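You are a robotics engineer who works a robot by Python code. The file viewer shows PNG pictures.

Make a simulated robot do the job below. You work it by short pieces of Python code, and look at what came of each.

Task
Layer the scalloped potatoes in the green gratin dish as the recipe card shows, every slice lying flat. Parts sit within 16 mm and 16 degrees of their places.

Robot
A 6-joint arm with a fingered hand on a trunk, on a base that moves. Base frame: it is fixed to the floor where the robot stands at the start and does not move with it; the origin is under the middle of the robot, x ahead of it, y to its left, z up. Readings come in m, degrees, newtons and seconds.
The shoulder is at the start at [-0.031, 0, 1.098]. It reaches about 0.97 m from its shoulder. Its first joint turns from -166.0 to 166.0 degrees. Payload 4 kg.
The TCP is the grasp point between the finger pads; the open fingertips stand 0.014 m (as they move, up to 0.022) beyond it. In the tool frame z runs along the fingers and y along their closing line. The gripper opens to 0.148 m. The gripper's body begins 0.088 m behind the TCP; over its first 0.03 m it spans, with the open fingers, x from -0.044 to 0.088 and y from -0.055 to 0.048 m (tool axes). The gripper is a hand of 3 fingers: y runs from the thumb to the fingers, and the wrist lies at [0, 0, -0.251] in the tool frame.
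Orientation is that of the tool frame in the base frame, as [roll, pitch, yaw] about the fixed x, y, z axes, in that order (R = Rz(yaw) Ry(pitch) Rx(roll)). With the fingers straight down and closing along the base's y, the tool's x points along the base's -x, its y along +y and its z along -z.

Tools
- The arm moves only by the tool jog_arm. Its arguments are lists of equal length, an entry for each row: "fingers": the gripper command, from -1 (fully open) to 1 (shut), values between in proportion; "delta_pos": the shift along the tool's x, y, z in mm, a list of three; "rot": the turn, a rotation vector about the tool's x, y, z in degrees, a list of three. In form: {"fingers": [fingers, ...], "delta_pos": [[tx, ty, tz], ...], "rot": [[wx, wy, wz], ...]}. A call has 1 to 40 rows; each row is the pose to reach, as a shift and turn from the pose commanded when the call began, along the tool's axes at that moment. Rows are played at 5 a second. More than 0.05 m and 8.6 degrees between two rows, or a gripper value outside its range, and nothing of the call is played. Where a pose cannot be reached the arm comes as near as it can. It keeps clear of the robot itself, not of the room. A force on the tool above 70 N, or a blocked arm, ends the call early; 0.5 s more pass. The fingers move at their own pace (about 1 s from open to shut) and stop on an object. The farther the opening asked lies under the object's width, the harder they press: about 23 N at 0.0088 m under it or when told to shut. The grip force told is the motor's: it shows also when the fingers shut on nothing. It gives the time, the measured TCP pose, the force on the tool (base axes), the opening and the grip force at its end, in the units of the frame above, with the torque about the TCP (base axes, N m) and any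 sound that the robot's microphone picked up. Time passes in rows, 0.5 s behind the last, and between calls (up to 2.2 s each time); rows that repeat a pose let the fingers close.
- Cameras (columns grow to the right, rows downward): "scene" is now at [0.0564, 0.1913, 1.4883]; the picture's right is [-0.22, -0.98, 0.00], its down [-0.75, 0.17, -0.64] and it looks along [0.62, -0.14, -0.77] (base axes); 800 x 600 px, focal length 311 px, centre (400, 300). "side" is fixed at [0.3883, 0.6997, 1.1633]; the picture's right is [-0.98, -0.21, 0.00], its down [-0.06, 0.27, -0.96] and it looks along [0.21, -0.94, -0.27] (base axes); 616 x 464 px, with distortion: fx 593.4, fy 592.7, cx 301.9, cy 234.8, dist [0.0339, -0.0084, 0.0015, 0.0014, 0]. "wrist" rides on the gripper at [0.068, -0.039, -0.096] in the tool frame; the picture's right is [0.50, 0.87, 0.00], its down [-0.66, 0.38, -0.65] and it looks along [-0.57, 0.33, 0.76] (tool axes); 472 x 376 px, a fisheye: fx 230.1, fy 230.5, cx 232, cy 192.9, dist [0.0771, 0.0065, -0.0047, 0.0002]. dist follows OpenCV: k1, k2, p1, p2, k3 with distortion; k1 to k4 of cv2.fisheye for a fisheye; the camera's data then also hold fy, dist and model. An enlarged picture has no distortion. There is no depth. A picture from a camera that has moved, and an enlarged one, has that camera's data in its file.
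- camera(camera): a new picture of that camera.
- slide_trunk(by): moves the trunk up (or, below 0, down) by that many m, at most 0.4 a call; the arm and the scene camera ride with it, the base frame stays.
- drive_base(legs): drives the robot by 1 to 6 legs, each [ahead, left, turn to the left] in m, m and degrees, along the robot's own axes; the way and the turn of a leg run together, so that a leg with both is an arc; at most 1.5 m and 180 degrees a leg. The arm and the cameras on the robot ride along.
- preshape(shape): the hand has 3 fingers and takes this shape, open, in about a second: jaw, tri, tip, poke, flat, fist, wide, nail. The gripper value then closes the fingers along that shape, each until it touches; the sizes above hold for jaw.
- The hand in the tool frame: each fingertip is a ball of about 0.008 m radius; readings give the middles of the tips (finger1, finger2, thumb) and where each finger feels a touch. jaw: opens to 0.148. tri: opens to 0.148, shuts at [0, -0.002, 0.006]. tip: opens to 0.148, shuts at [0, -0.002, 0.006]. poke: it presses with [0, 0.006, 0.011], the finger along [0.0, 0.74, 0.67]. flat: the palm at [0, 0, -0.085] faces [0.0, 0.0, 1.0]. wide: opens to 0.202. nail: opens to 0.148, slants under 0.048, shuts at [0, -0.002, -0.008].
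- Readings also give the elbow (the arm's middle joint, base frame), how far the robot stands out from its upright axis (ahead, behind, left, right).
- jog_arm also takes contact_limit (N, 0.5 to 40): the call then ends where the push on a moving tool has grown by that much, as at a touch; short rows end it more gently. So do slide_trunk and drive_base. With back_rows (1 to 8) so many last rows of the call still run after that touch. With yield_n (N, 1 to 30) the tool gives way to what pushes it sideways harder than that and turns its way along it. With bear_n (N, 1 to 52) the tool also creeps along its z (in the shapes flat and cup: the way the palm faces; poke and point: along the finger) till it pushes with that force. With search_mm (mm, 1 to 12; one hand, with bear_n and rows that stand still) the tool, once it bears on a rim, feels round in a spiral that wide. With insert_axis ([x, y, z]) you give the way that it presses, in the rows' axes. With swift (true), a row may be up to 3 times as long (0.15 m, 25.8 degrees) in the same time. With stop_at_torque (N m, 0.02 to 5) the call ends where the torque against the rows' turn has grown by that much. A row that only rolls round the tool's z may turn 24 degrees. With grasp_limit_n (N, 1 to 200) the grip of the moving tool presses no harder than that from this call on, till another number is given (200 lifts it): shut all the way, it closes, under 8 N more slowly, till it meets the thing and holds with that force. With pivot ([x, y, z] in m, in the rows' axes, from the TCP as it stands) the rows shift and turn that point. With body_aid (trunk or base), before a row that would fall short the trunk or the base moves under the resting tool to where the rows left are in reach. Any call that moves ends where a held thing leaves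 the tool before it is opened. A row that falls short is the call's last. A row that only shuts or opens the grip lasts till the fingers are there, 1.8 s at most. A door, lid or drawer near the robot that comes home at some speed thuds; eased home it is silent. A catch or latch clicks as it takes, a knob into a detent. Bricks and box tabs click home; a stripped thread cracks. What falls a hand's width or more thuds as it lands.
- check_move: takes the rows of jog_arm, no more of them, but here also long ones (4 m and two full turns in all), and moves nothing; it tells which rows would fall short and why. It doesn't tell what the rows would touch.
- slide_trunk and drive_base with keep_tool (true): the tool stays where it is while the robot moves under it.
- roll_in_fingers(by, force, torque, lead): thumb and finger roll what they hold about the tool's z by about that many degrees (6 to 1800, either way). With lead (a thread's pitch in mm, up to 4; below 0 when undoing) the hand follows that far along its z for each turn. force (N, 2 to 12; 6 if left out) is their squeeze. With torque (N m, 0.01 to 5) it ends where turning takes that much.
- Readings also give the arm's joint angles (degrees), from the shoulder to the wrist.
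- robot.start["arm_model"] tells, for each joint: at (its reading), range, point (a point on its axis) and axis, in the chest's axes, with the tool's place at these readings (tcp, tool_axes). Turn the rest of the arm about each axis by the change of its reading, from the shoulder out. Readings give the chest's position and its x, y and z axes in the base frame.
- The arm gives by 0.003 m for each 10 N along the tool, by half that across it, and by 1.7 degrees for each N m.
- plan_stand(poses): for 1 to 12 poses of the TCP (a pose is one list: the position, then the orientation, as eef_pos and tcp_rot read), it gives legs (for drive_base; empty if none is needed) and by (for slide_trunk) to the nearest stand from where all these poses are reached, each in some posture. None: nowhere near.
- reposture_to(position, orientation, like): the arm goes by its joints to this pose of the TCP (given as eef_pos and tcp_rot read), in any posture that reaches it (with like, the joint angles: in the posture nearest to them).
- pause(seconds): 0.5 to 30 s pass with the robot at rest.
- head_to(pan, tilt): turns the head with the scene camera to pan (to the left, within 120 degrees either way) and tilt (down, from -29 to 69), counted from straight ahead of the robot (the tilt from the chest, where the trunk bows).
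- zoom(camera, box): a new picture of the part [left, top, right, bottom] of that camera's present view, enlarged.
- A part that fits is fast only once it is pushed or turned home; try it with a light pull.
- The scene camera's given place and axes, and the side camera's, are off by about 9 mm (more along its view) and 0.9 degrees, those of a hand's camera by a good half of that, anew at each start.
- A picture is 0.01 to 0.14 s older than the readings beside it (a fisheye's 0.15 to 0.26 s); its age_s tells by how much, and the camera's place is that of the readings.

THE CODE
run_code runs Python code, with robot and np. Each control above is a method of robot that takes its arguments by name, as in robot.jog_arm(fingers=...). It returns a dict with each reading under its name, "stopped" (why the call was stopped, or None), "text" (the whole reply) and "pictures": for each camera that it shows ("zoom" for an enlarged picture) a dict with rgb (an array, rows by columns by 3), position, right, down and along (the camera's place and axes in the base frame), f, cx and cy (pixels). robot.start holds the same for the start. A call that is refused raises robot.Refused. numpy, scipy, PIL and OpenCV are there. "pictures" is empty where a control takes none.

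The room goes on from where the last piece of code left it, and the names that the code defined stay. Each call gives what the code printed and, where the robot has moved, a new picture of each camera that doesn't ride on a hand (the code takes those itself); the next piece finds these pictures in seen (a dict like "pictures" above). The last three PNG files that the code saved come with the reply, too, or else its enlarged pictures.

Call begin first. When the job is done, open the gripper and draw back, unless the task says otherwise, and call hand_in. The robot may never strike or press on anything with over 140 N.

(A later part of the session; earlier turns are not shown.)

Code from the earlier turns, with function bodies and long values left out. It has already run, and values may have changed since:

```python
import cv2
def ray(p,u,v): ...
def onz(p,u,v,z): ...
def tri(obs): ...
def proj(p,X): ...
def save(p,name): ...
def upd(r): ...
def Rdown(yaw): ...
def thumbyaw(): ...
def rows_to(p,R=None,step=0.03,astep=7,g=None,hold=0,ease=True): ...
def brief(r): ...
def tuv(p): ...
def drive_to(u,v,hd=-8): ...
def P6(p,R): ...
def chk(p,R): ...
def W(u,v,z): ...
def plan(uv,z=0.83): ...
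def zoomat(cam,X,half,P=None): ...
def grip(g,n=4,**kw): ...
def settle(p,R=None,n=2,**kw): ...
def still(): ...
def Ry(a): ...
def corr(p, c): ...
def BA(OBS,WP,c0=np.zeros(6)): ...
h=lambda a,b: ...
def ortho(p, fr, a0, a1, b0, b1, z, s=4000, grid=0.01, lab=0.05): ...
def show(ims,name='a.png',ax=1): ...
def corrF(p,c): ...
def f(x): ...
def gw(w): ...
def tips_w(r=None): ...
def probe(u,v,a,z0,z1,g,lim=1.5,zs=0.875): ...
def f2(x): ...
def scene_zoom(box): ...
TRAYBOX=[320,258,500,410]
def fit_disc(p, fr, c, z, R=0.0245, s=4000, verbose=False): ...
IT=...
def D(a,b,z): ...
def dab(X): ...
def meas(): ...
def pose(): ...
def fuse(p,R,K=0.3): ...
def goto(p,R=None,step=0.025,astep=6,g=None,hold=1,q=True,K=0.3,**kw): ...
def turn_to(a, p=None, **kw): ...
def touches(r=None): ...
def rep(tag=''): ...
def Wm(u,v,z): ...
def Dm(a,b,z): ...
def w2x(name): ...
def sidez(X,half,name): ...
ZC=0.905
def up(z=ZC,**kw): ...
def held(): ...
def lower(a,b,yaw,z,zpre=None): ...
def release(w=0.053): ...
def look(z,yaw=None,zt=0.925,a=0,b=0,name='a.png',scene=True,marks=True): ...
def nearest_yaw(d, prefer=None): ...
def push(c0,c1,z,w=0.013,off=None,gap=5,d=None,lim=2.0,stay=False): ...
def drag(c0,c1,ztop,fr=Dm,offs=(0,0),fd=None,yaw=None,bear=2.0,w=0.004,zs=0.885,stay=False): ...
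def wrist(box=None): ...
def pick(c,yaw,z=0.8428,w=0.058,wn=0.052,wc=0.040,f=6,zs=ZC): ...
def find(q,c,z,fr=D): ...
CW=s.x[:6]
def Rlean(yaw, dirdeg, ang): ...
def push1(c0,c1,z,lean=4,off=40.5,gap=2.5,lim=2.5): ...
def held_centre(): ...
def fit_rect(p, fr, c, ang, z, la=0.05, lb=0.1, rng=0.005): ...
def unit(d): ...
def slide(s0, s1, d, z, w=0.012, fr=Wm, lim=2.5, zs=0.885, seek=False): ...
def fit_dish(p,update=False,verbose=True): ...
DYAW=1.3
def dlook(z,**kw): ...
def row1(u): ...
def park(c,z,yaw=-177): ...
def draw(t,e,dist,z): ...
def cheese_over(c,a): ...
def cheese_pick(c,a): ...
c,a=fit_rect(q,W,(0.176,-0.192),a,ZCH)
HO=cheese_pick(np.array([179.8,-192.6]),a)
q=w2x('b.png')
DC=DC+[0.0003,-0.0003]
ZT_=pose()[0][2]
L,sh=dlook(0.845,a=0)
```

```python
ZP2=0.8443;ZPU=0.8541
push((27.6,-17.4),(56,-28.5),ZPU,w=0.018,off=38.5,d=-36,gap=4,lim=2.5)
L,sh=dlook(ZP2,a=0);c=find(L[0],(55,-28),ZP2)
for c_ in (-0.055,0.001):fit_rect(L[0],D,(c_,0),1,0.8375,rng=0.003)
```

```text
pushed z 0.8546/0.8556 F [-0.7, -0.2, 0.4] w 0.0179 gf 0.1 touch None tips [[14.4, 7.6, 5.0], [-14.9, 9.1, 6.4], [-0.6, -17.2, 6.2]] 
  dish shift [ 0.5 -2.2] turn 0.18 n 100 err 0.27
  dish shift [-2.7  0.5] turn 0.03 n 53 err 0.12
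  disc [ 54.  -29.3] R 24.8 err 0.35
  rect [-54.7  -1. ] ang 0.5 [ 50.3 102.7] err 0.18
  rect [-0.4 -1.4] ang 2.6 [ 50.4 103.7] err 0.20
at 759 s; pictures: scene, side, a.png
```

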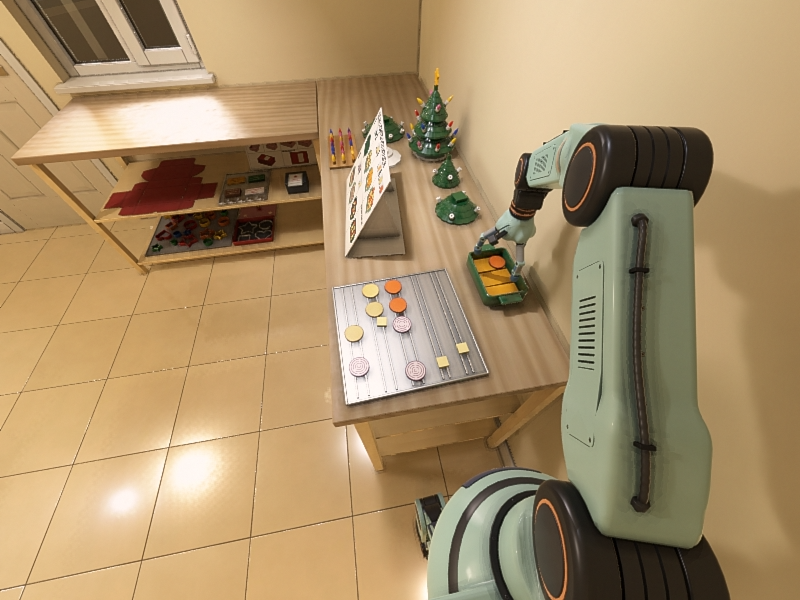

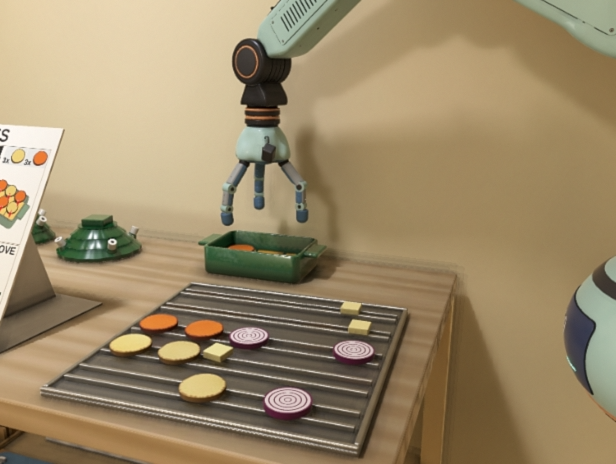

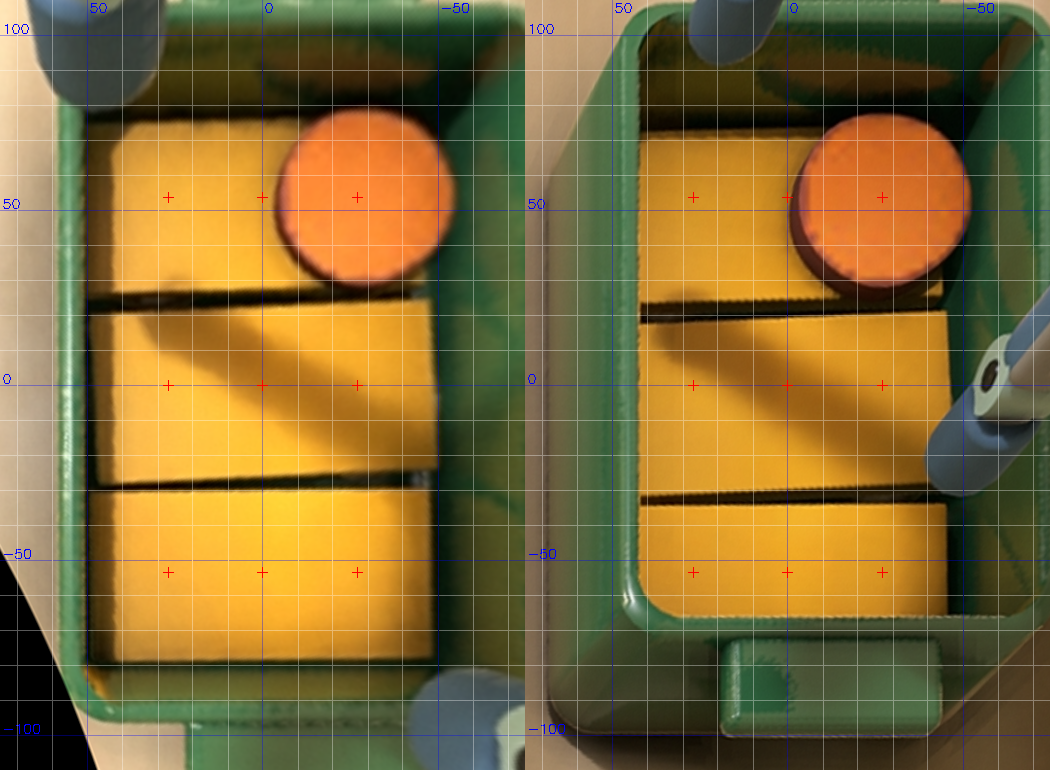

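```python
def lower2(a,b,yaw,z):
    up(step=0.02);assert held()
    turn_to(yaw+DYAW,Dm(a,b,ZC));assert held()
    goto(Dm(a,b,0.874),step=0.012)
    r=goto(Dm(a,b,z),step=0.003,contact_limit=2.5);rep('low')
    if pose()[0][2]>z+0.003:raise RuntimeError('blocked')
pick(IT['S3'],-117)
lower2(-28,-17,-150,0.8535);release(0.052)
push((-28,-17),(-56.5,-28.5),ZPU,w=0.018,off=38.5,d=-144,gap=4,lim=2.5)
L,sh=dlook(ZP2,a=0)
for c in [(55,-28),(-55,-28)]:find(L[0],c,ZP2)
```

```text
t 765.8 pos [0.726, 0.02, 0.8429] rot [-179.9, 0.2, 144.7] F [-1.7, 0.5, 2.1] w 0.0571 gf 0.1 stop stopped in row 6: the force on the tool changed by as much as was asked; the commanded pose now lies on the row's line, as far along as the tool got
shut z 0.8429/0.8436 F [0.3, 0.3, -0.4] w 0.047 gf 6.3 touch [[22.7, 12.0, 5.3], [-20.4, 13.8, 6.6], [0.1, -23.8, 4.4]] tips [[27.0, 14.7, 5.8], [-27.1, 15.1, 5.6], [-0.3, -30.6, 5.1]] 
lift z 0.8511/0.8515 F [-1.2, -1.5, 0.1] w 0.047 gf 6.6 touch [[22.1, 12.0, 5.7], [-21.2, 13.0, 6.2], [-0.4, -24.2, 4.7]] tips [[27.0, 14.7, 5.8], [-27.1, 15.1, 5.6], [-0.3, -30.6, 5.1]] 
low z 0.8533/0.8527 F [-0.3, 0.5, -0.6] w 0.0466 gf 5.9 touch [[22.4, 13.8, 6.3], [-21.7, 13.1, 6.2], [-0.3, -24.7, 4.8]] tips [[27.0, 14.7, 5.8], [-27.1, 15.1, 5.6], [-0.3, -30.6, 5.1]] 
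open z 0.8533/0.8528 F [0.8, 0.1, -0.4] w 0.0515 gf 0.2 touch None tips [[29.7, 16.5, 5.7], [-28.2, 16.0, 6.3], [0.2, -32.5, 5.2]] 
pushed z 0.8539/0.8536 F [-0.2, -0.2, 0.3] w 0.0168 gf 0.0 touch None tips [[14.4, 9.7, 6.6], [-14.7, 8.8, 6.2], [0.5, -16.9, 6.4]] 
  dish shift [ 0.6 -0.6] turn 0.00 n 101 err 0.25
  dish shift [-2.7  0.5] turn 0.05 n 54 err 0.14
  disc [ 55.8 -28.1] R 24.9 err 0.31
  disc [-53.3 -28.6] R 25.3 err 0.45
at 795 s; pictures: scene, side, a.png
```

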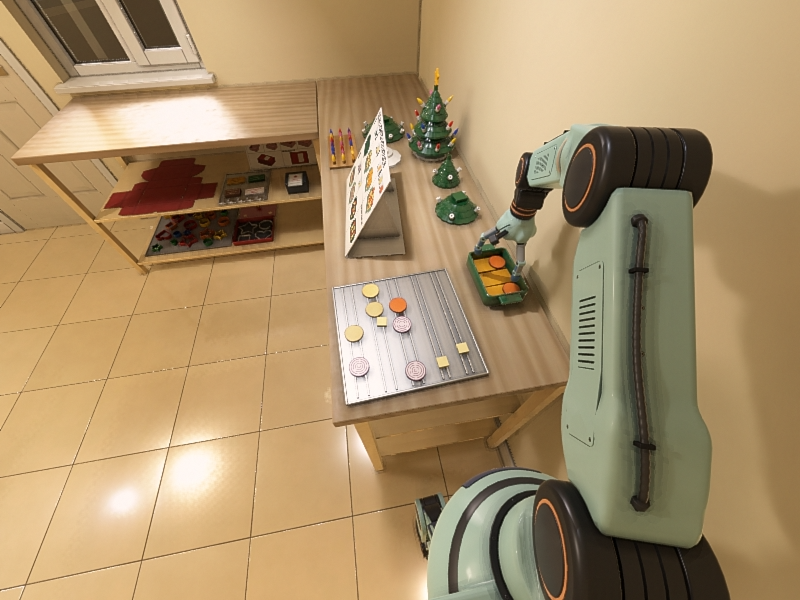

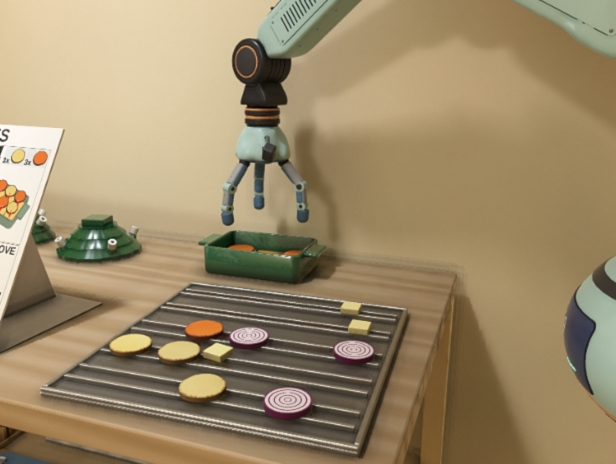

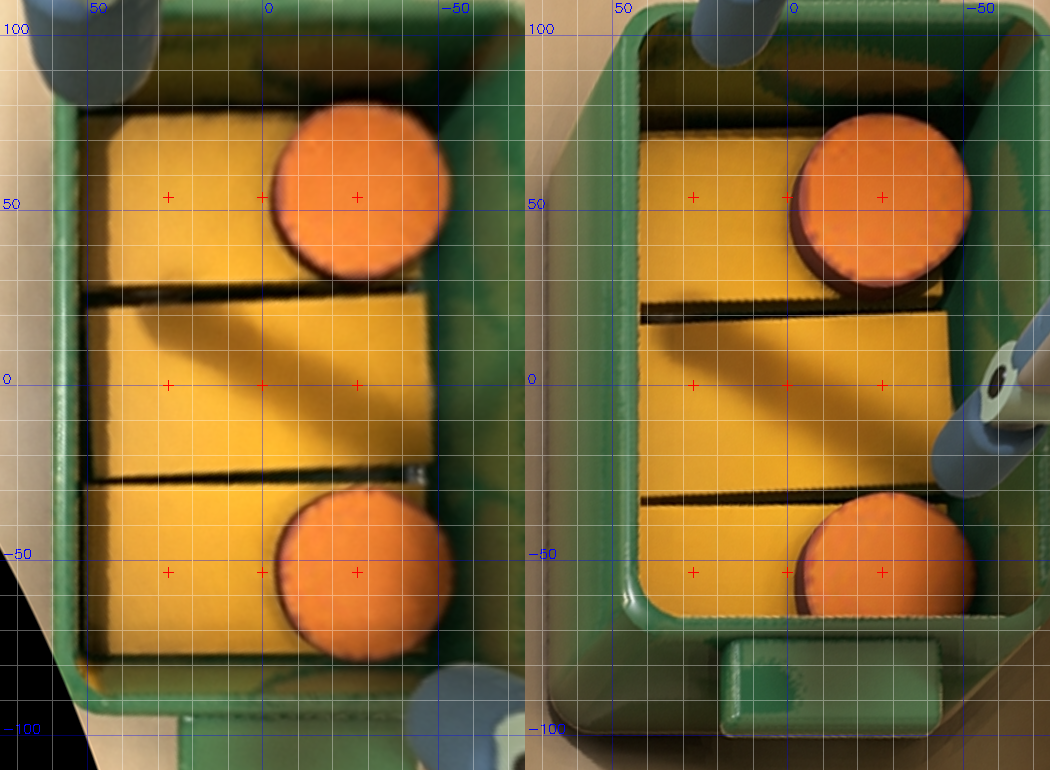

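```python
ZT3=scene_zoom(TRAYBOX)
for k in ('P7','P8','P9','S2'):IT[k]=find(ZT3,IT[k],0.8405,W)
pick(IT['P9'],-177)
lower2(21.5,15,-210,0.8541);release(0.052)
push((21.5,15),(57,27),ZPU,w=0.008,off=38,d=33,gap=3,lim=2.5)
L,sh=dlook(ZP2,a=0)
for c in [(55,-28),(-55,-28),(54,28)]:find(L[0],c,ZP2)
```

```text
disc [ 290.6 -118.9] R 24.8 err 0.33
  disc [ 355.9 -115.6] R 24.5 err 0.35
  disc [225.  -57.4] R 24.9 err 0.26
  disc [ 293.9 -184.7] R 24.7 err 0.25
shut z 0.8421/0.8406 F [0.0, -0.4, 0.4] w 0.0458 gf 6.0 touch [[22.7, 13.0, 6.2], [-21.7, 11.6, 5.5], [0.7, -22.6, 5.9]] tips [[28.0, 17.3, 6.5], [-27.4, 14.5, 5.1], [0.4, -28.9, 5.7]] 
lift z 0.8502/0.8502 F [0.0, -0.1, -0.1] w 0.0457 gf 5.8 touch [[23.3, 12.8, 6.0], [-22.2, 11.5, 5.4], [1.4, -24.1, 5.8]] tips [[28.3, 16.8, 5.7], [-26.2, 16.0, 5.3], [0.4, -28.9, 5.7]] 
low z 0.8541/0.8541 F [-0.1, 0.6, 0.4] w 0.0455 gf 6.5 touch [[22.5, 13.4, 5.8], [-22.0, 12.3, 4.9], [1.1, -22.7, 6.3]] tips [[28.3, 16.8, 5.7], [-28.0, 15.1, 4.3], [0.4, -28.9, 5.7]] 
open z 0.8541/0.8540 F [-0.1, 0.3, -0.6] w 0.0517 gf 0.0 touch None tips [[29.2, 17.5, 6.3], [-28.4, 18.0, 5.9], [0.4, -33.1, 5.8]] 
pushed z 0.8541/0.8541 F [-0.3, 0.1, 0.2] w 0.0086 gf 0.0 touch None tips [[10.6, 5.6, 6.9], [-10.0, 5.5, 5.7], [-0.2, -12.1, 5.6]] 
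  dish shift [-0.5 -0.9] turn -0.02 n 100 err 0.31
  dish shift [-2.7  0.5] turn 0.02 n 52 err 0.11
  disc [ 54.8 -28.1] R 24.8 err 0.32
  disc [-54.7 -28.6] R 25.4 err 0.25
  disc [56.3 26.9] R 24.9 err 0.25
at 836 s; pictures: scene, side, a.png
```

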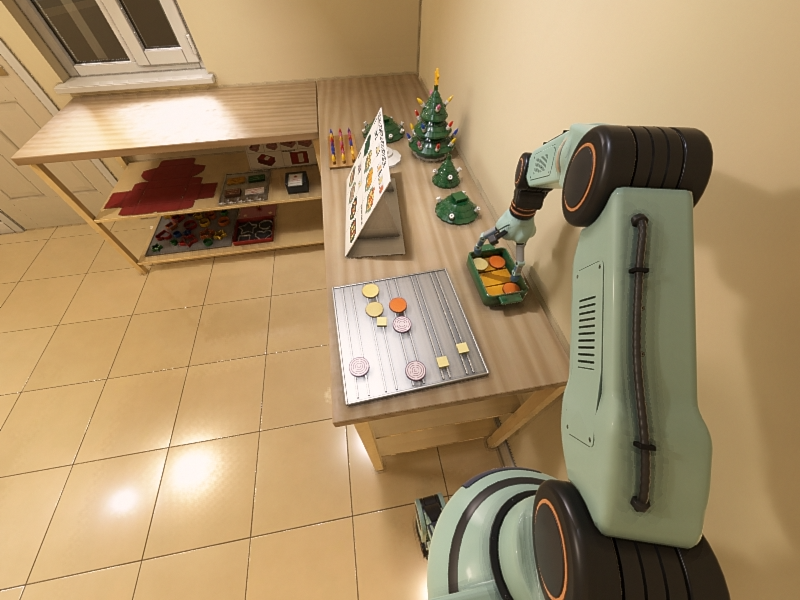

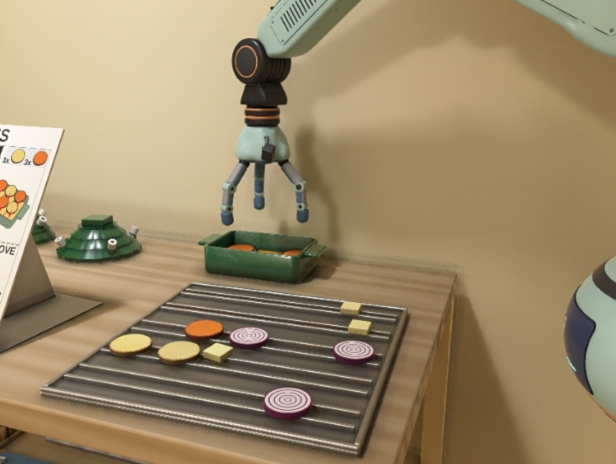

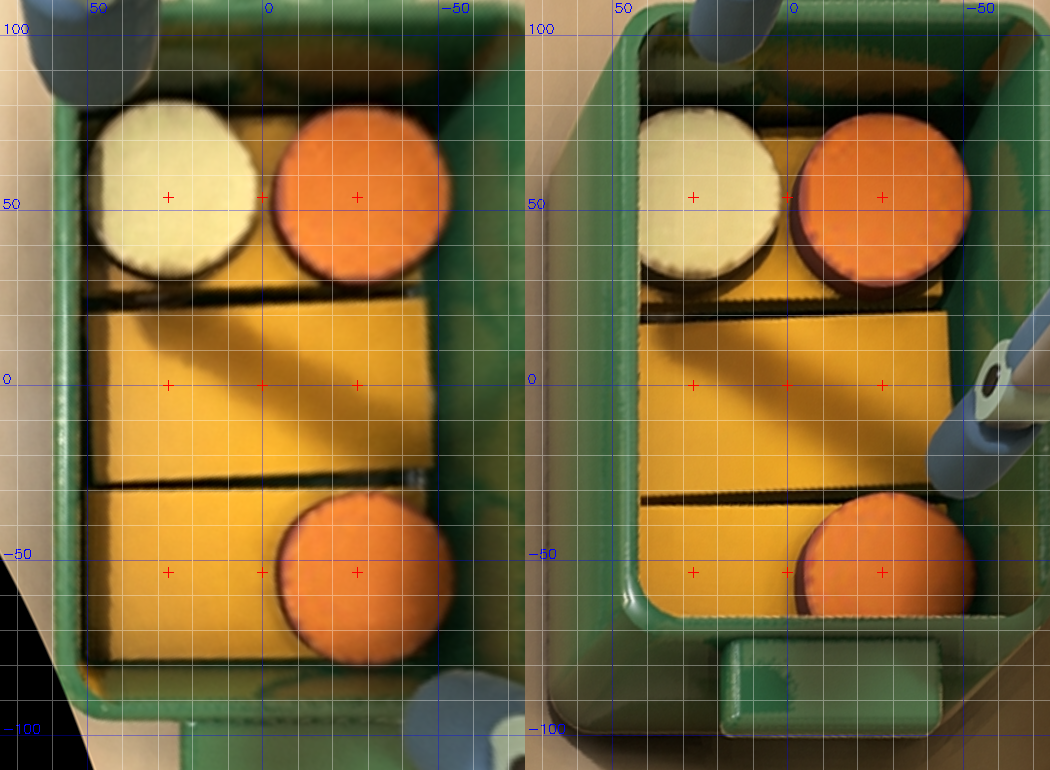

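```python
pick(IT['P8'],-117)
lower2(-21.5,15,-210,0.8541);release(0.052)
push((-21.5,15),(-56.5,27),ZPU,w=0.008,off=38,d=147,gap=3,lim=2.5)
L,sh=dlook(ZP2,a=0)
for c in [(55,-28),(-55,-28),(55,27),(-55,27)]:find(L[0],c,ZP2)
```

```text
t 843.9 pos [0.7308, 0.0871, 0.8457] rot [-180.0, 0.0, 144.7] F [-0.4, -0.8, 0.6] w 0.0573 gf 0.2 stop stopped in row 6: the force on the tool changed by as much as was asked; the commanded pose now lies on the row's line, as far along as the tool got
early z 0.8457/0.8457 F [-0.4, -0.8, 0.6] w 0.0573 gf 0.2 touch [None, [-31.4, 22.5, 12.8], None] tips [[32.6, 18.1, 6.1], [-30.4, 17.8, 6.2], [0.0, -36.8, 6.9]] 
shut z 0.8425/0.8414 F [-0.2, 0.2, 1.6] w 0.0468 gf 5.9 touch [[21.8, 11.9, 7.2], [-21.8, 12.0, 5.4], [-0.3, -25.1, 5.5]] tips [[27.3, 15.0, 6.4], [-26.2, 14.4, 6.3], [-0.2, -30.4, 3.8]] 
lift z 0.8500/0.8488 F [0.0, -1.0, -0.2] w 0.0468 gf 5.8 touch [[20.8, 12.6, 6.1], [-21.3, 11.4, 5.8], [0.4, -24.1, 4.8]] tips [[27.3, 15.0, 6.4], [-26.2, 14.4, 6.3], [-0.2, -30.4, 3.8]] 
low z 0.8540/0.8539 F [0.4, -0.2, -0.2] w 0.0474 gf 5.6 touch [[21.1, 11.4, 4.5], [-21.2, 10.9, 5.4], [0.1, -25.8, 6.0]] tips [[25.8, 14.8, 5.2], [-26.1, 13.3, 5.2], [-0.6, -31.4, 5.5]] 
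open z 0.8540/0.8541 F [-0.1, 0.6, 0.0] w 0.0522 gf 0.1 touch None tips [[30.0, 16.4, 6.1], [-28.1, 17.2, 5.9], [0.3, -34.1, 5.9]] 
pushed z 0.8540/0.8537 F [0.7, -0.7, 0.2] w 0.0082 gf 0.1 touch None tips [[9.3, 5.7, 6.5], [-10.7, 6.0, 6.4], [0.3, -12.1, 6.8]] 
  dish shift [ 0.3 -0.1] turn 0.03 n 100 err 0.30
  dish shift [-2.7  0.5] turn 0.04 n 53 err 0.12
  disc [ 55.5 -27.8] R 24.7 err 0.34
  disc [-54.2 -28.5] R 24.6 err 0.33
  disc [57.6 27.4] R 24.9 err 0.17
  disc [-52.2  27.4] R 24.6 err 0.45
at 876 s; pictures: scene, side, a.png
```

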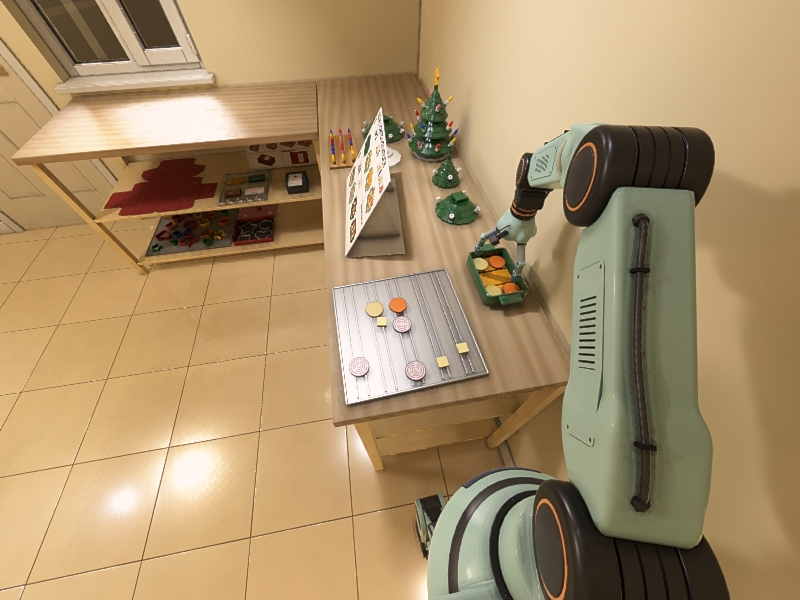

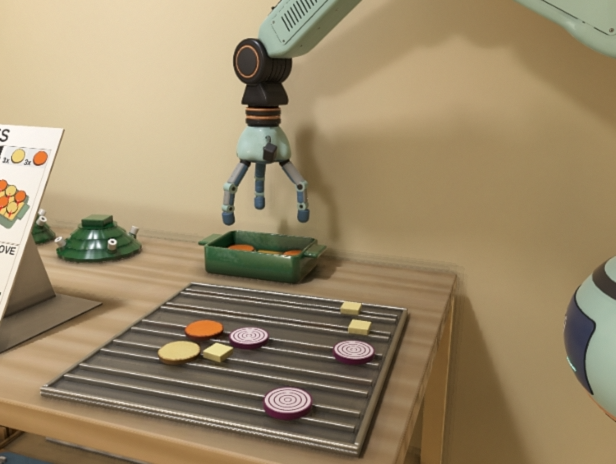

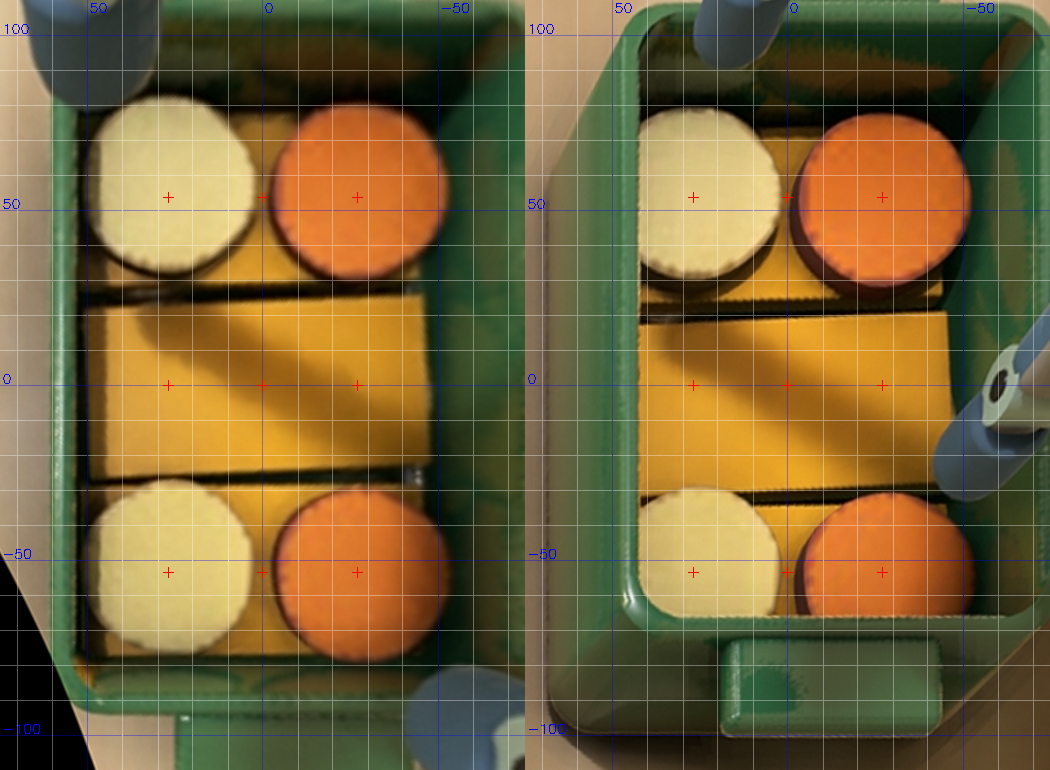

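```python
pick(IT['P7'],-117,w=0.056)
lower2(0.3,-22,-150,0.8608);still();q=corr(wrist(),CW)
print('held',dab(held_centre())*1000)
c1=find(q,(55,-28),ZP2);c2=find(q,(-55,-28),ZP2);ch=find(q,(0,-22),pose()[0][2]-0.0035)
da=(c1[0]+c2[0])/2-ch[0];print('da',da);assert abs(da)<4
if abs(da)>1:goto(Dm(0.3+da*0.8,-22,0.8606),step=0.002,contact_limit=2.5)
release(0.052)
L,sh=dlook(ZP2,a=0)
cs=[find(L[0],c,ZP2) for c in [(55,-28),(-55,-28),(56,27),(-53,27),(0,-22)]]
```

```text
shut z 0.8430/0.8437 F [-0.1, 0.6, 0.8] w 0.0464 gf 6.0 touch [[20.6, 12.9, 5.9], [-21.6, 12.5, 6.1], [-0.2, -25.0, 5.2]] tips [[26.4, 14.9, 6.0], [-26.1, 14.8, 6.0], [0.3, -31.2, 5.8]] 
lift z 0.8508/0.8502 F [0.6, 0.2, -0.6] w 0.0464 gf 6.2 touch [[20.7, 12.2, 5.8], [-21.2, 11.5, 5.3], [0.1, -25.2, 6.0]] tips [[26.4, 14.9, 6.0], [-26.1, 14.8, 6.0], [0.3, -31.2, 5.8]] 
low z 0.8610/0.8615 F [1.1, -0.6, 0.4] w 0.0466 gf 5.7 touch [[21.9, 13.3, 5.4], [-21.7, 12.4, 6.2], [-0.3, -24.8, 5.0]] tips [[26.6, 13.9, 5.8], [-26.0, 14.5, 5.6], [0.1, -30.9, 4.2]] 
held [ -0.5414 -22.2158]
  disc [ 54.9 -28.2] R 24.9 err 0.52
  disc [-54.7 -28.5] R 25.0 err 0.49
  disc [  0.6 -22. ] R 24.7 err 0.22
da -0.5416961203956482
open z 0.8610/0.8619 F [0.6, 0.5, -0.6] w 0.0525 gf 0.0 touch None tips [[29.2, 16.7, 6.1], [-28.3, 16.4, 6.0], [-0.1, -33.8, 6.3]] 
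  dish shift [ 1.6 -0.3] turn -0.01 n 100 err 0.33
  dish shift [-2.7  0.5] turn 0.01 n 54 err 0.11
  disc [ 56.6 -27.6] R 24.8 err 0.33
  disc [-53.6 -28.6] R 24.6 err 0.36
  disc [58.4 27.6] R 24.9 err 0.24
  disc [-51.6  27.5] R 24.7 err 0.36
  disc [  2.6 -23.3] R 24.7 err 0.22
at 900 s; pictures: scene, side, a.png
```

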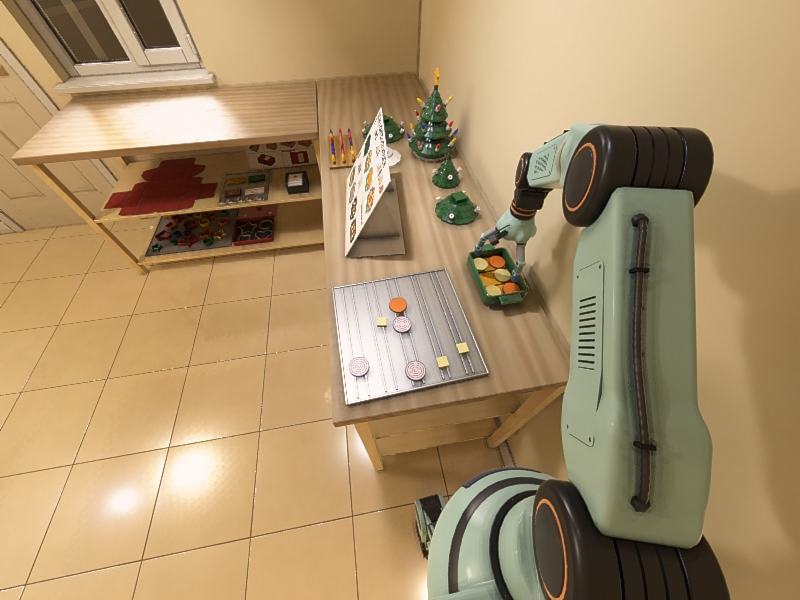

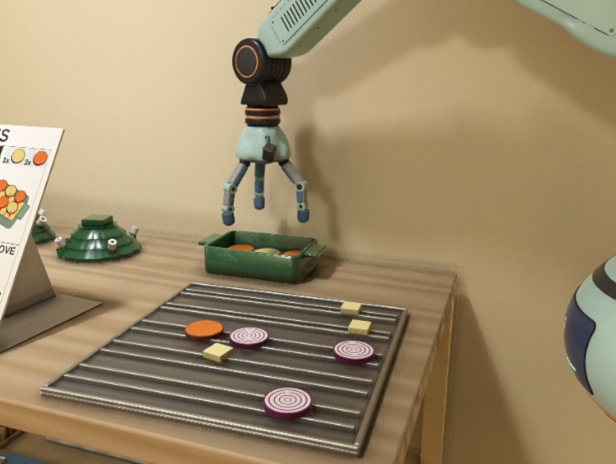

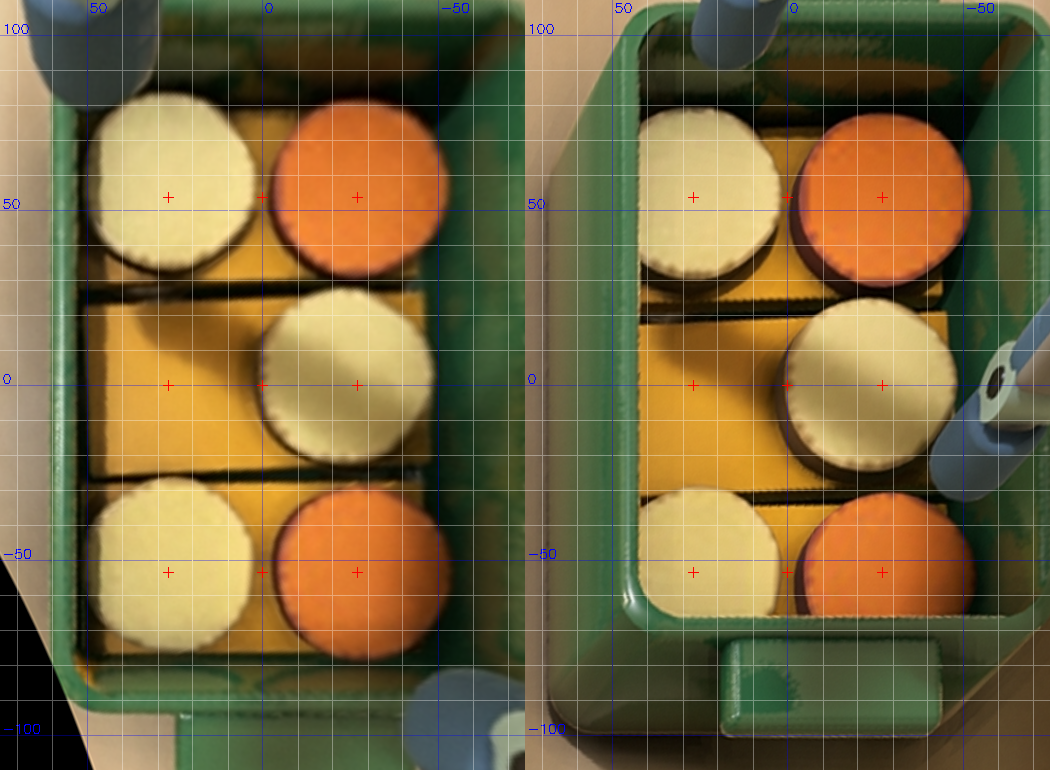

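```python
push1((1,-23),(1,-29),ZPU+0.0002,lean=2)
L,sh=dlook(ZP2,a=0,name='c.png')
cs=[find(L[0],c,ZP2) for c in [(55,-28),(-55,-28),(56,27),(-53,27),(1,-28)]]
pick(IT['S2'],-117,w=0.055)
up(step=0.02);turn_to(-210+DYAW,Dm(1.5,24,ZC))
goto(Dm(1.5,24,0.88),Rlean(-210+DYAW,-90,5),step=0.012)
goto(Dm(1.5,24,0.8645),step=0.003,contact_limit=2.5);rep('low');still()
print('held centre',dab(held_centre())*1000,held_centre()[2])
q=w2x('b.png')
cq=[find(q,c,ZP2) for c in [(55,-28),(-55,-28),(1,-29)]];ch=find(q,(1.5,24),pose()[0][2]-0.0035)
im=ortho(q,D,-0.11,0.11,-0.075,0.075,ZP2,3500);c=dab(held_centre())*1000
cv2.circle(im,(int((75-c[1])*3.5),int((110-c[0])*3.5)),int(25*3.5),(0,0,255),1);show(im)
```

```text
down z 0.8545/0.8549 F [0.0, 0.0, 0.0] w 0.0003 gf 5.4 touch None tips [[6.1, 3.8, 6.6], [-6.4, 2.6, 6.8], [0.4, -8.4, 6.2]] 
pushed z 0.8546/0.8553 F [-0.4, 0.3, 1.1] w 0.0003 gf 6.2 touch None tips [[6.1, 3.8, 6.6], [-6.4, 2.6, 6.8], [0.4, -8.4, 6.2]] 
[ 0.6852 11.3946]
  dish shift [ 1.1 -3. ] turn -0.13 n 142 err 0.47
  dish shift [-2.7  0.5] turn 0.06 n 56 err 0.14
  disc [ 55.6 -30.8] R 24.8 err 0.37
  disc [-54.8 -31.5] R 24.7 err 0.31
  disc [57.6 24.6] R 25.0 err 0.27
  disc [-52.6  24.7] R 24.7 err 0.38
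  disc [  1.5 -31.7] R 24.8 err 0.29
shut z 0.8429/0.8435 F [0.0, 0.4, -0.6] w 0.0462 gf 6.1 touch [[21.8, 13.5, 5.3], [-22.2, 13.2, 7.0], [0.2, -23.9, 5.8]] tips [[27.5, 14.3, 6.2], [-25.7, 16.4, 6.6], [-0.4, -29.0, 6.1]] 
lift z 0.8511/0.8516 F [-0.6, -0.6, -0.1] w 0.0462 gf 6.1 touch [[21.3, 12.4, 5.1], [-20.8, 13.1, 5.4], [0.4, -24.4, 6.4]] tips [[26.8, 15.2, 4.9], [-25.7, 16.4, 6.6], [-0.4, -29.0, 6.1]] 
low z 0.8642/0.8635 F [0.6, -1.4, 0.5] w 0.0465 gf 5.6 touch [[20.9, 13.7, 5.4], [-22.1, 13.0, 6.5], [0.2, -23.7, 5.6]] tips [[26.8, 14.8, 5.0], [-27.4, 15.0, 5.7], [-0.4, -29.0, 6.1]] 
held centre [ 1.7586 24.47  ] 0.8569916440024835
  disc [ 55.  -31.1] R 25.1 err 0.37
  disc [-55.9 -32.4] R 25.0 err 0.37
  disc [  0.5 -31.9] R 25.0 err 0.45
  disc [ 2.8 22.9] R 23.6 err 0.50
at 938 s; pictures: scene, side, c.png, b.png, a.png
```

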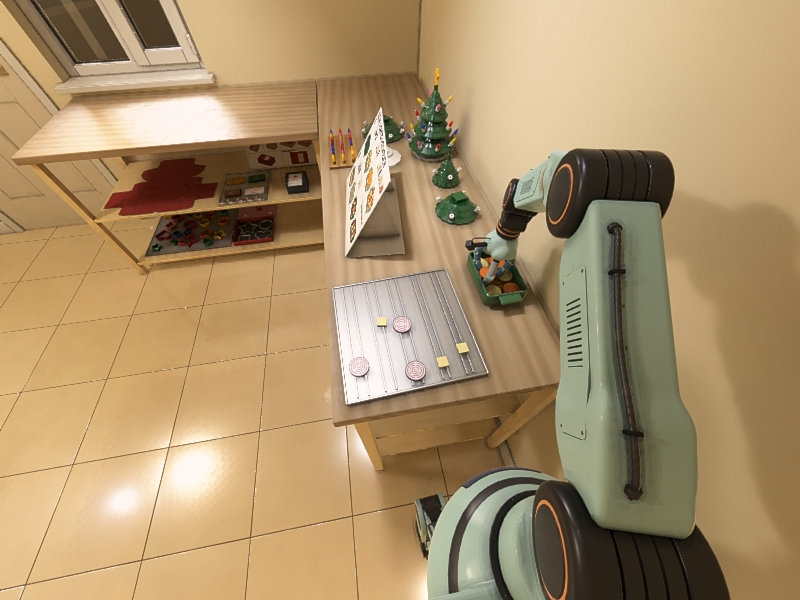

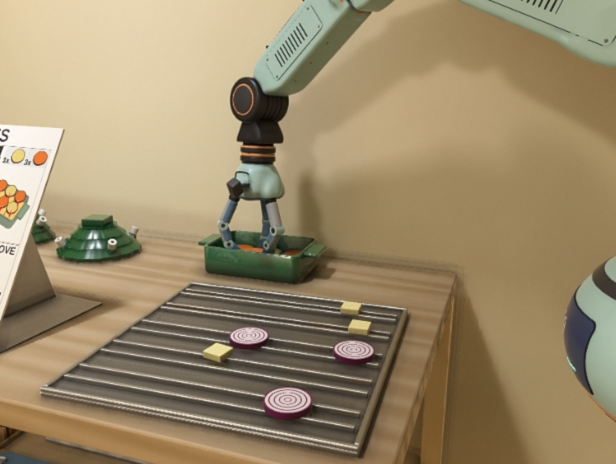

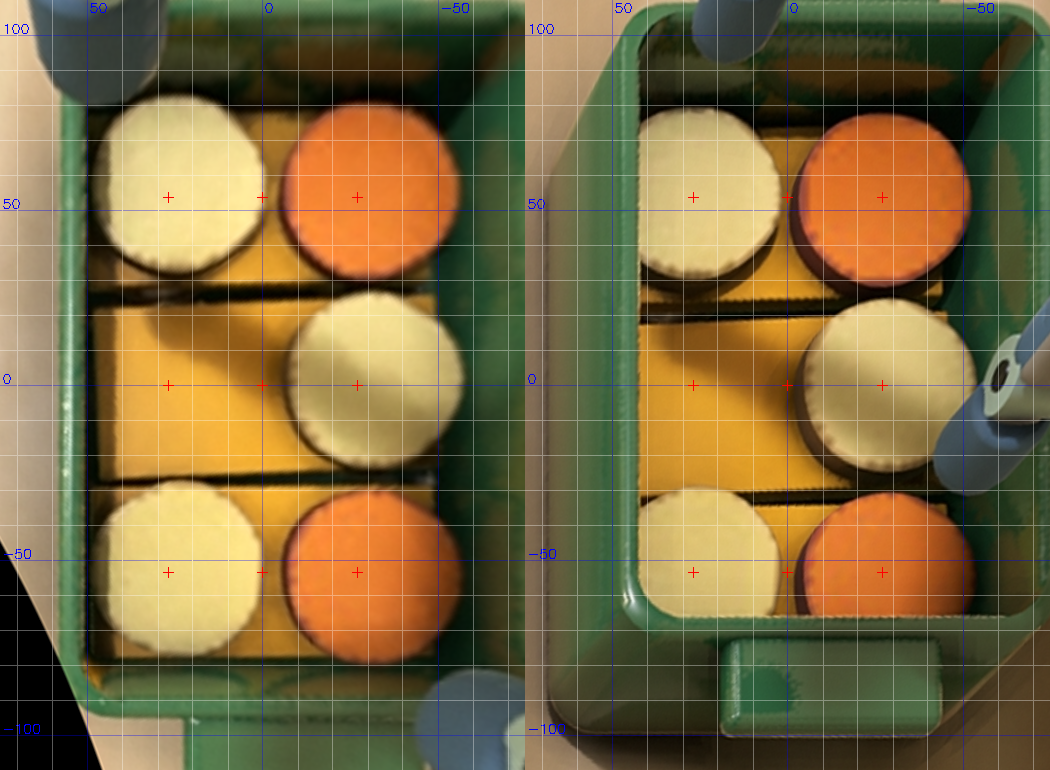

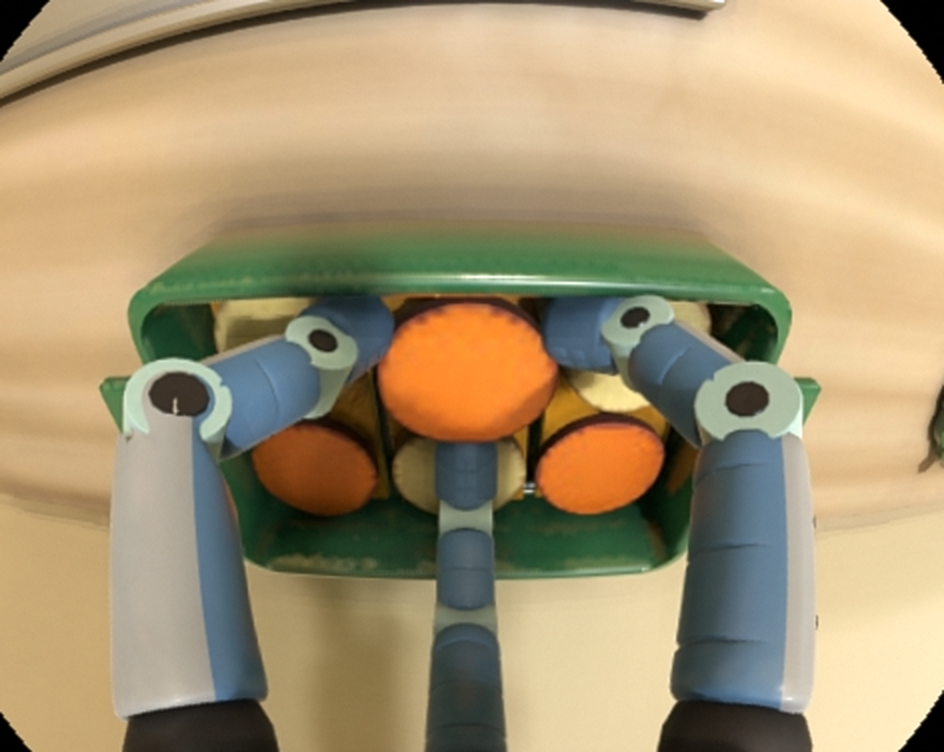

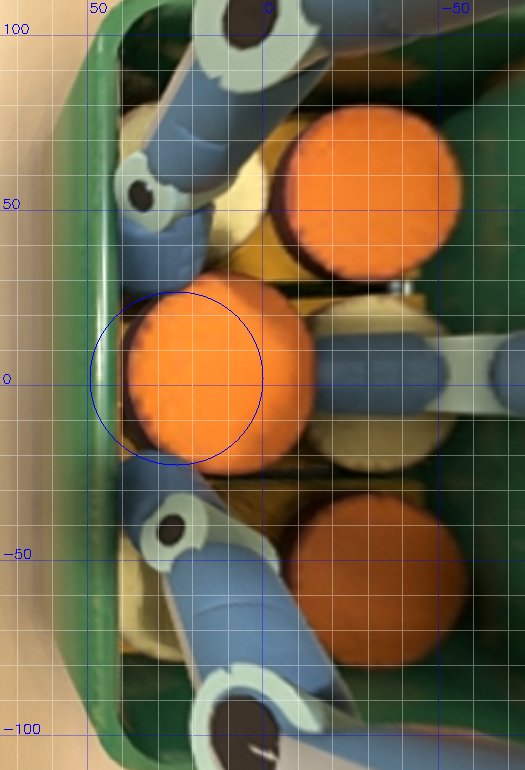

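```python
goto(Dm(1.0,22,0.8642),step=0.002,contact_limit=3)
release(0.052)
goto(Dm(1,18,0.89),step=0.012)
L,sh=dlook(ZP2,a=0)
cs=[find(L[0],c,ZP2) for c in [(55,-28),(-55,-28),(56,27),(-53,27),(1,-29),(1,25)]]
z=robot.zoom(camera='scene',box=[465,245,530,305])['pictures']['zoom'];save(z,'b.png')
ZT3=scene_zoom(TRAYBOX)
for k in ('O1','O2','O3'):IT[k]=find(ZT3,IT[k],0.842,W)
show(ortho(ZT3,W,0.04,0.30,-0.37,-0.0,0.842,3000),'c.png')
```

```text
open z 0.8641/0.8641 F [-0.2, 0.2, -0.1] w 0.0525 gf 0.0 touch None tips [[28.7, 17.5, 4.5], [-29.4, 16.9, 5.9], [-0.4, -33.0, 5.5]] 
  dish shift [ 0.7 -0. ] turn -0.01 n 99 err 0.22
  dish shift [-2.7  0.5] turn 0.02 n 56 err 0.16
  disc [ 53. -28.] R 24.5 err 0.36
  disc [-56.1 -28.7] R 24.5 err 0.30
  disc [54.9 27.1] R 24.8 err 0.27
  disc [-54.3  26.7] R 24.4 err 0.42
  disc [ -0.7 -29. ] R 24.6 err 0.29
  disc [ 1.1 23.6] R 24.3 err 0.26
  disc [  97.4 -194.2] R 23.8 err 0.22
  disc [ 229.9 -185.2] R 23.4 err 0.19
  disc [129.6 -62.1] R 24.8 err 0.14
at 944 s; pictures: scene, side, a.png, b.png, c.png
```

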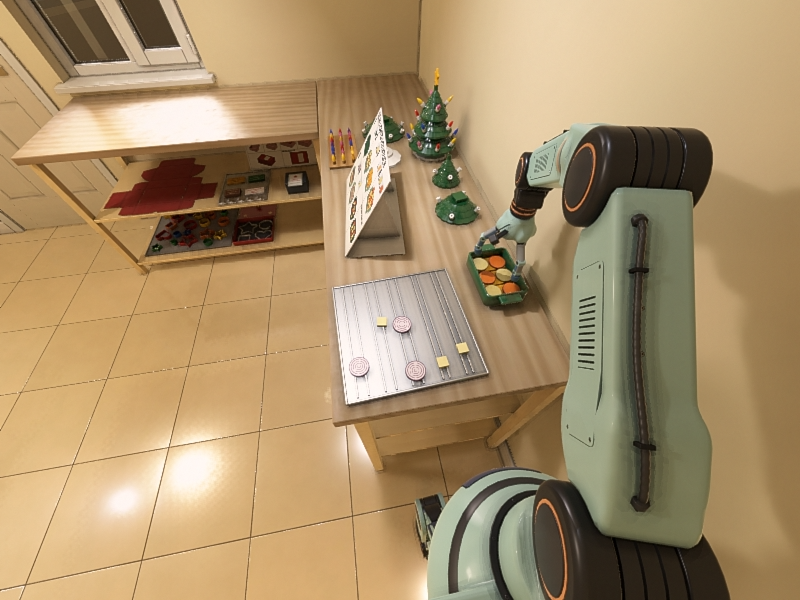

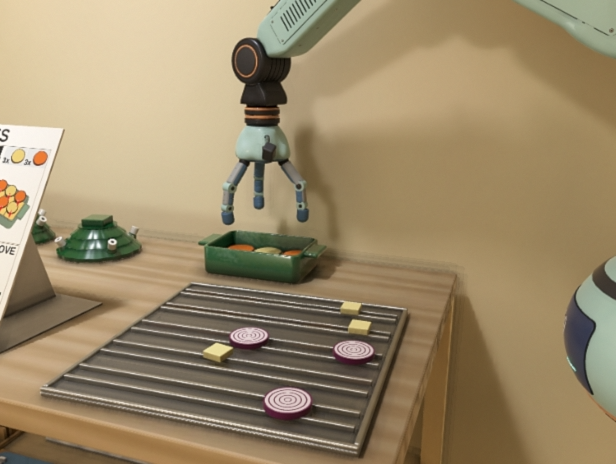

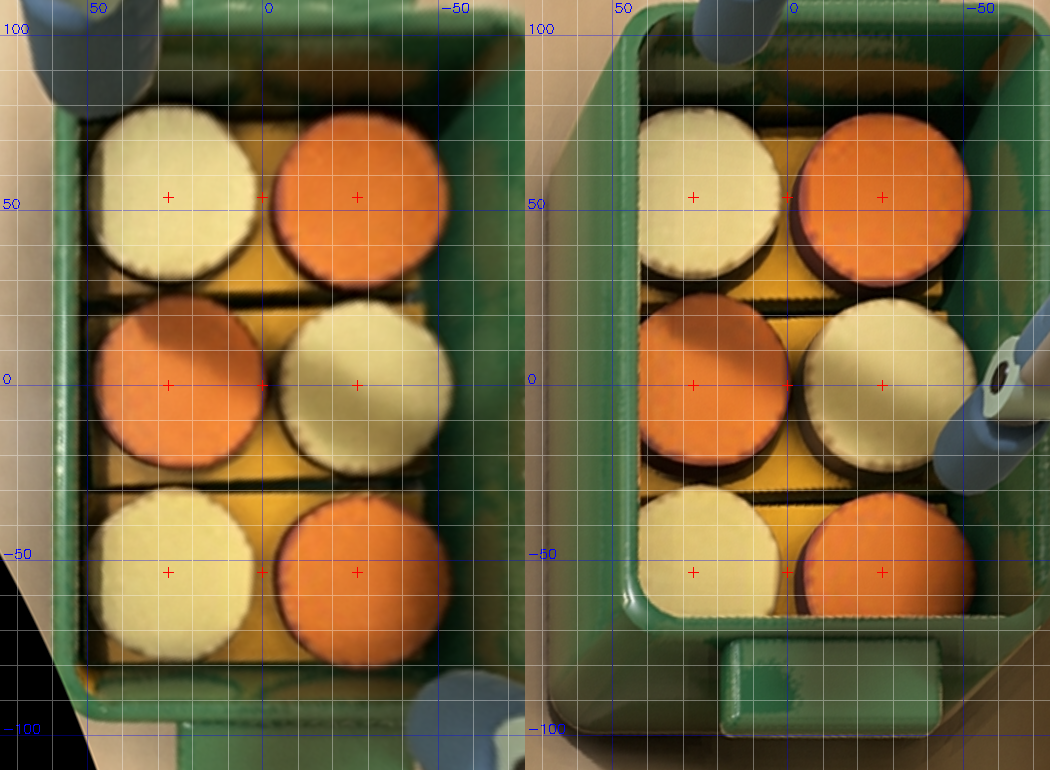

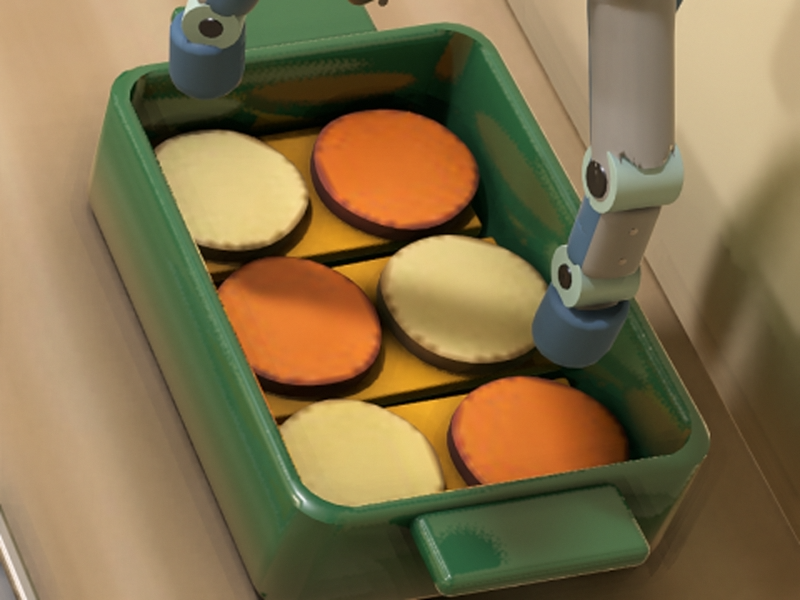

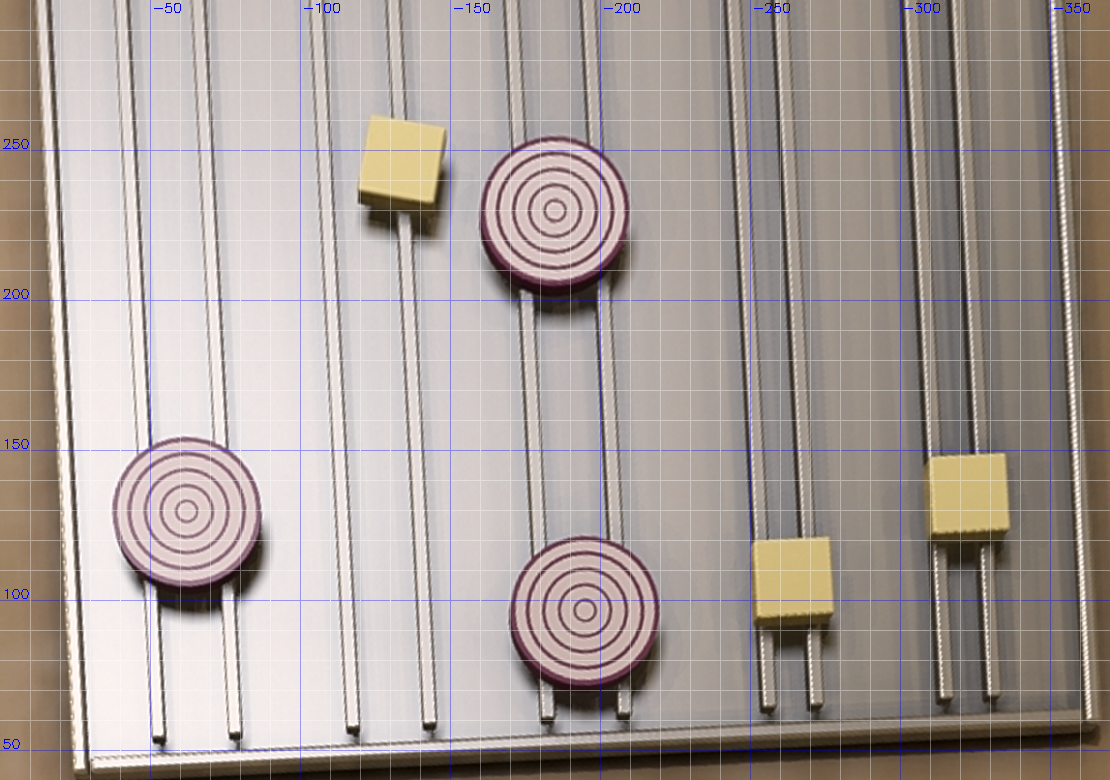

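```python
ZON=0.8533
pick(IT['O2'],-117,z=0.8448)
up(step=0.02);turn_to(-180+DYAW,Dm(50,-0.5,ZC));goto(Dm(50,-0.5,0.874),step=0.012)
goto(Dm(50,-0.5,0.8575),step=0.0015,contact_limit=2.0);rep('low')
ZT2_=pose()[0][2];up(ZT2_+0.0012,hold=0);release(0.052)
L,sh=dlook(ZON,a=0);c=find(L[0],(50,0),ZON)
```

```text
shut z 0.8448/0.8449 F [0.5, 1.2, 0.0] w 0.0471 gf 5.8 touch [[21.7, 13.5, 6.7], [-20.7, 13.5, 5.7], [0.0, -24.4, 4.6]] tips [[26.6, 15.0, 5.8], [-25.9, 15.0, 5.9], [-0.3, -30.1, 4.6]] 
lift z 0.8527/0.8523 F [0.5, 0.4, 0.6] w 0.0471 gf 6.5 touch [[22.3, 12.3, 6.0], [-20.9, 13.8, 5.4], [-0.6, -24.5, 5.5]] tips [[26.6, 15.0, 5.8], [-25.9, 15.0, 5.9], [-0.3, -30.1, 4.6]] 
t 964.3 pos [0.718, -0.2783, 0.8604] rot [179.8, 0.1, 83.5] F [0.1, 0.1, -0.3] w 0.0464 gf 6.2 stop stopped in row 12: the force on the tool changed by as much as was asked; the commanded pose now lies on the row's line, as far along as the tool got
low z 0.8604/0.8604 F [0.1, 0.1, -0.3] w 0.0464 gf 6.2 touch [[20.9, 13.1, 5.7], [-21.5, 13.6, 5.8], [0.1, -24.5, 7.0]] tips [[25.6, 15.0, 5.0], [-27.1, 15.2, 5.9], [-0.3, -31.1, 6.3]] 
open z 0.8613/0.8607 F [-2.1, 1.2, -0.3] w 0.052 gf 0.1 touch [[42.1, 33.0, -8.9], [-42.6, 31.9, -9.3], None] tips [[29.8, 16.5, 5.4], [-29.2, 16.2, 5.5], [-0.1, -34.0, 6.5]] 
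  dish shift [-0.1 -0.8] turn 0.01 n 100 err 0.24
  dish shift [-2.7  0.5] turn 0.05 n 55 err 0.14
  disc [49.1  0.1] R 23.4 err 0.15
at 970 s; pictures: scene, side, a.png
```

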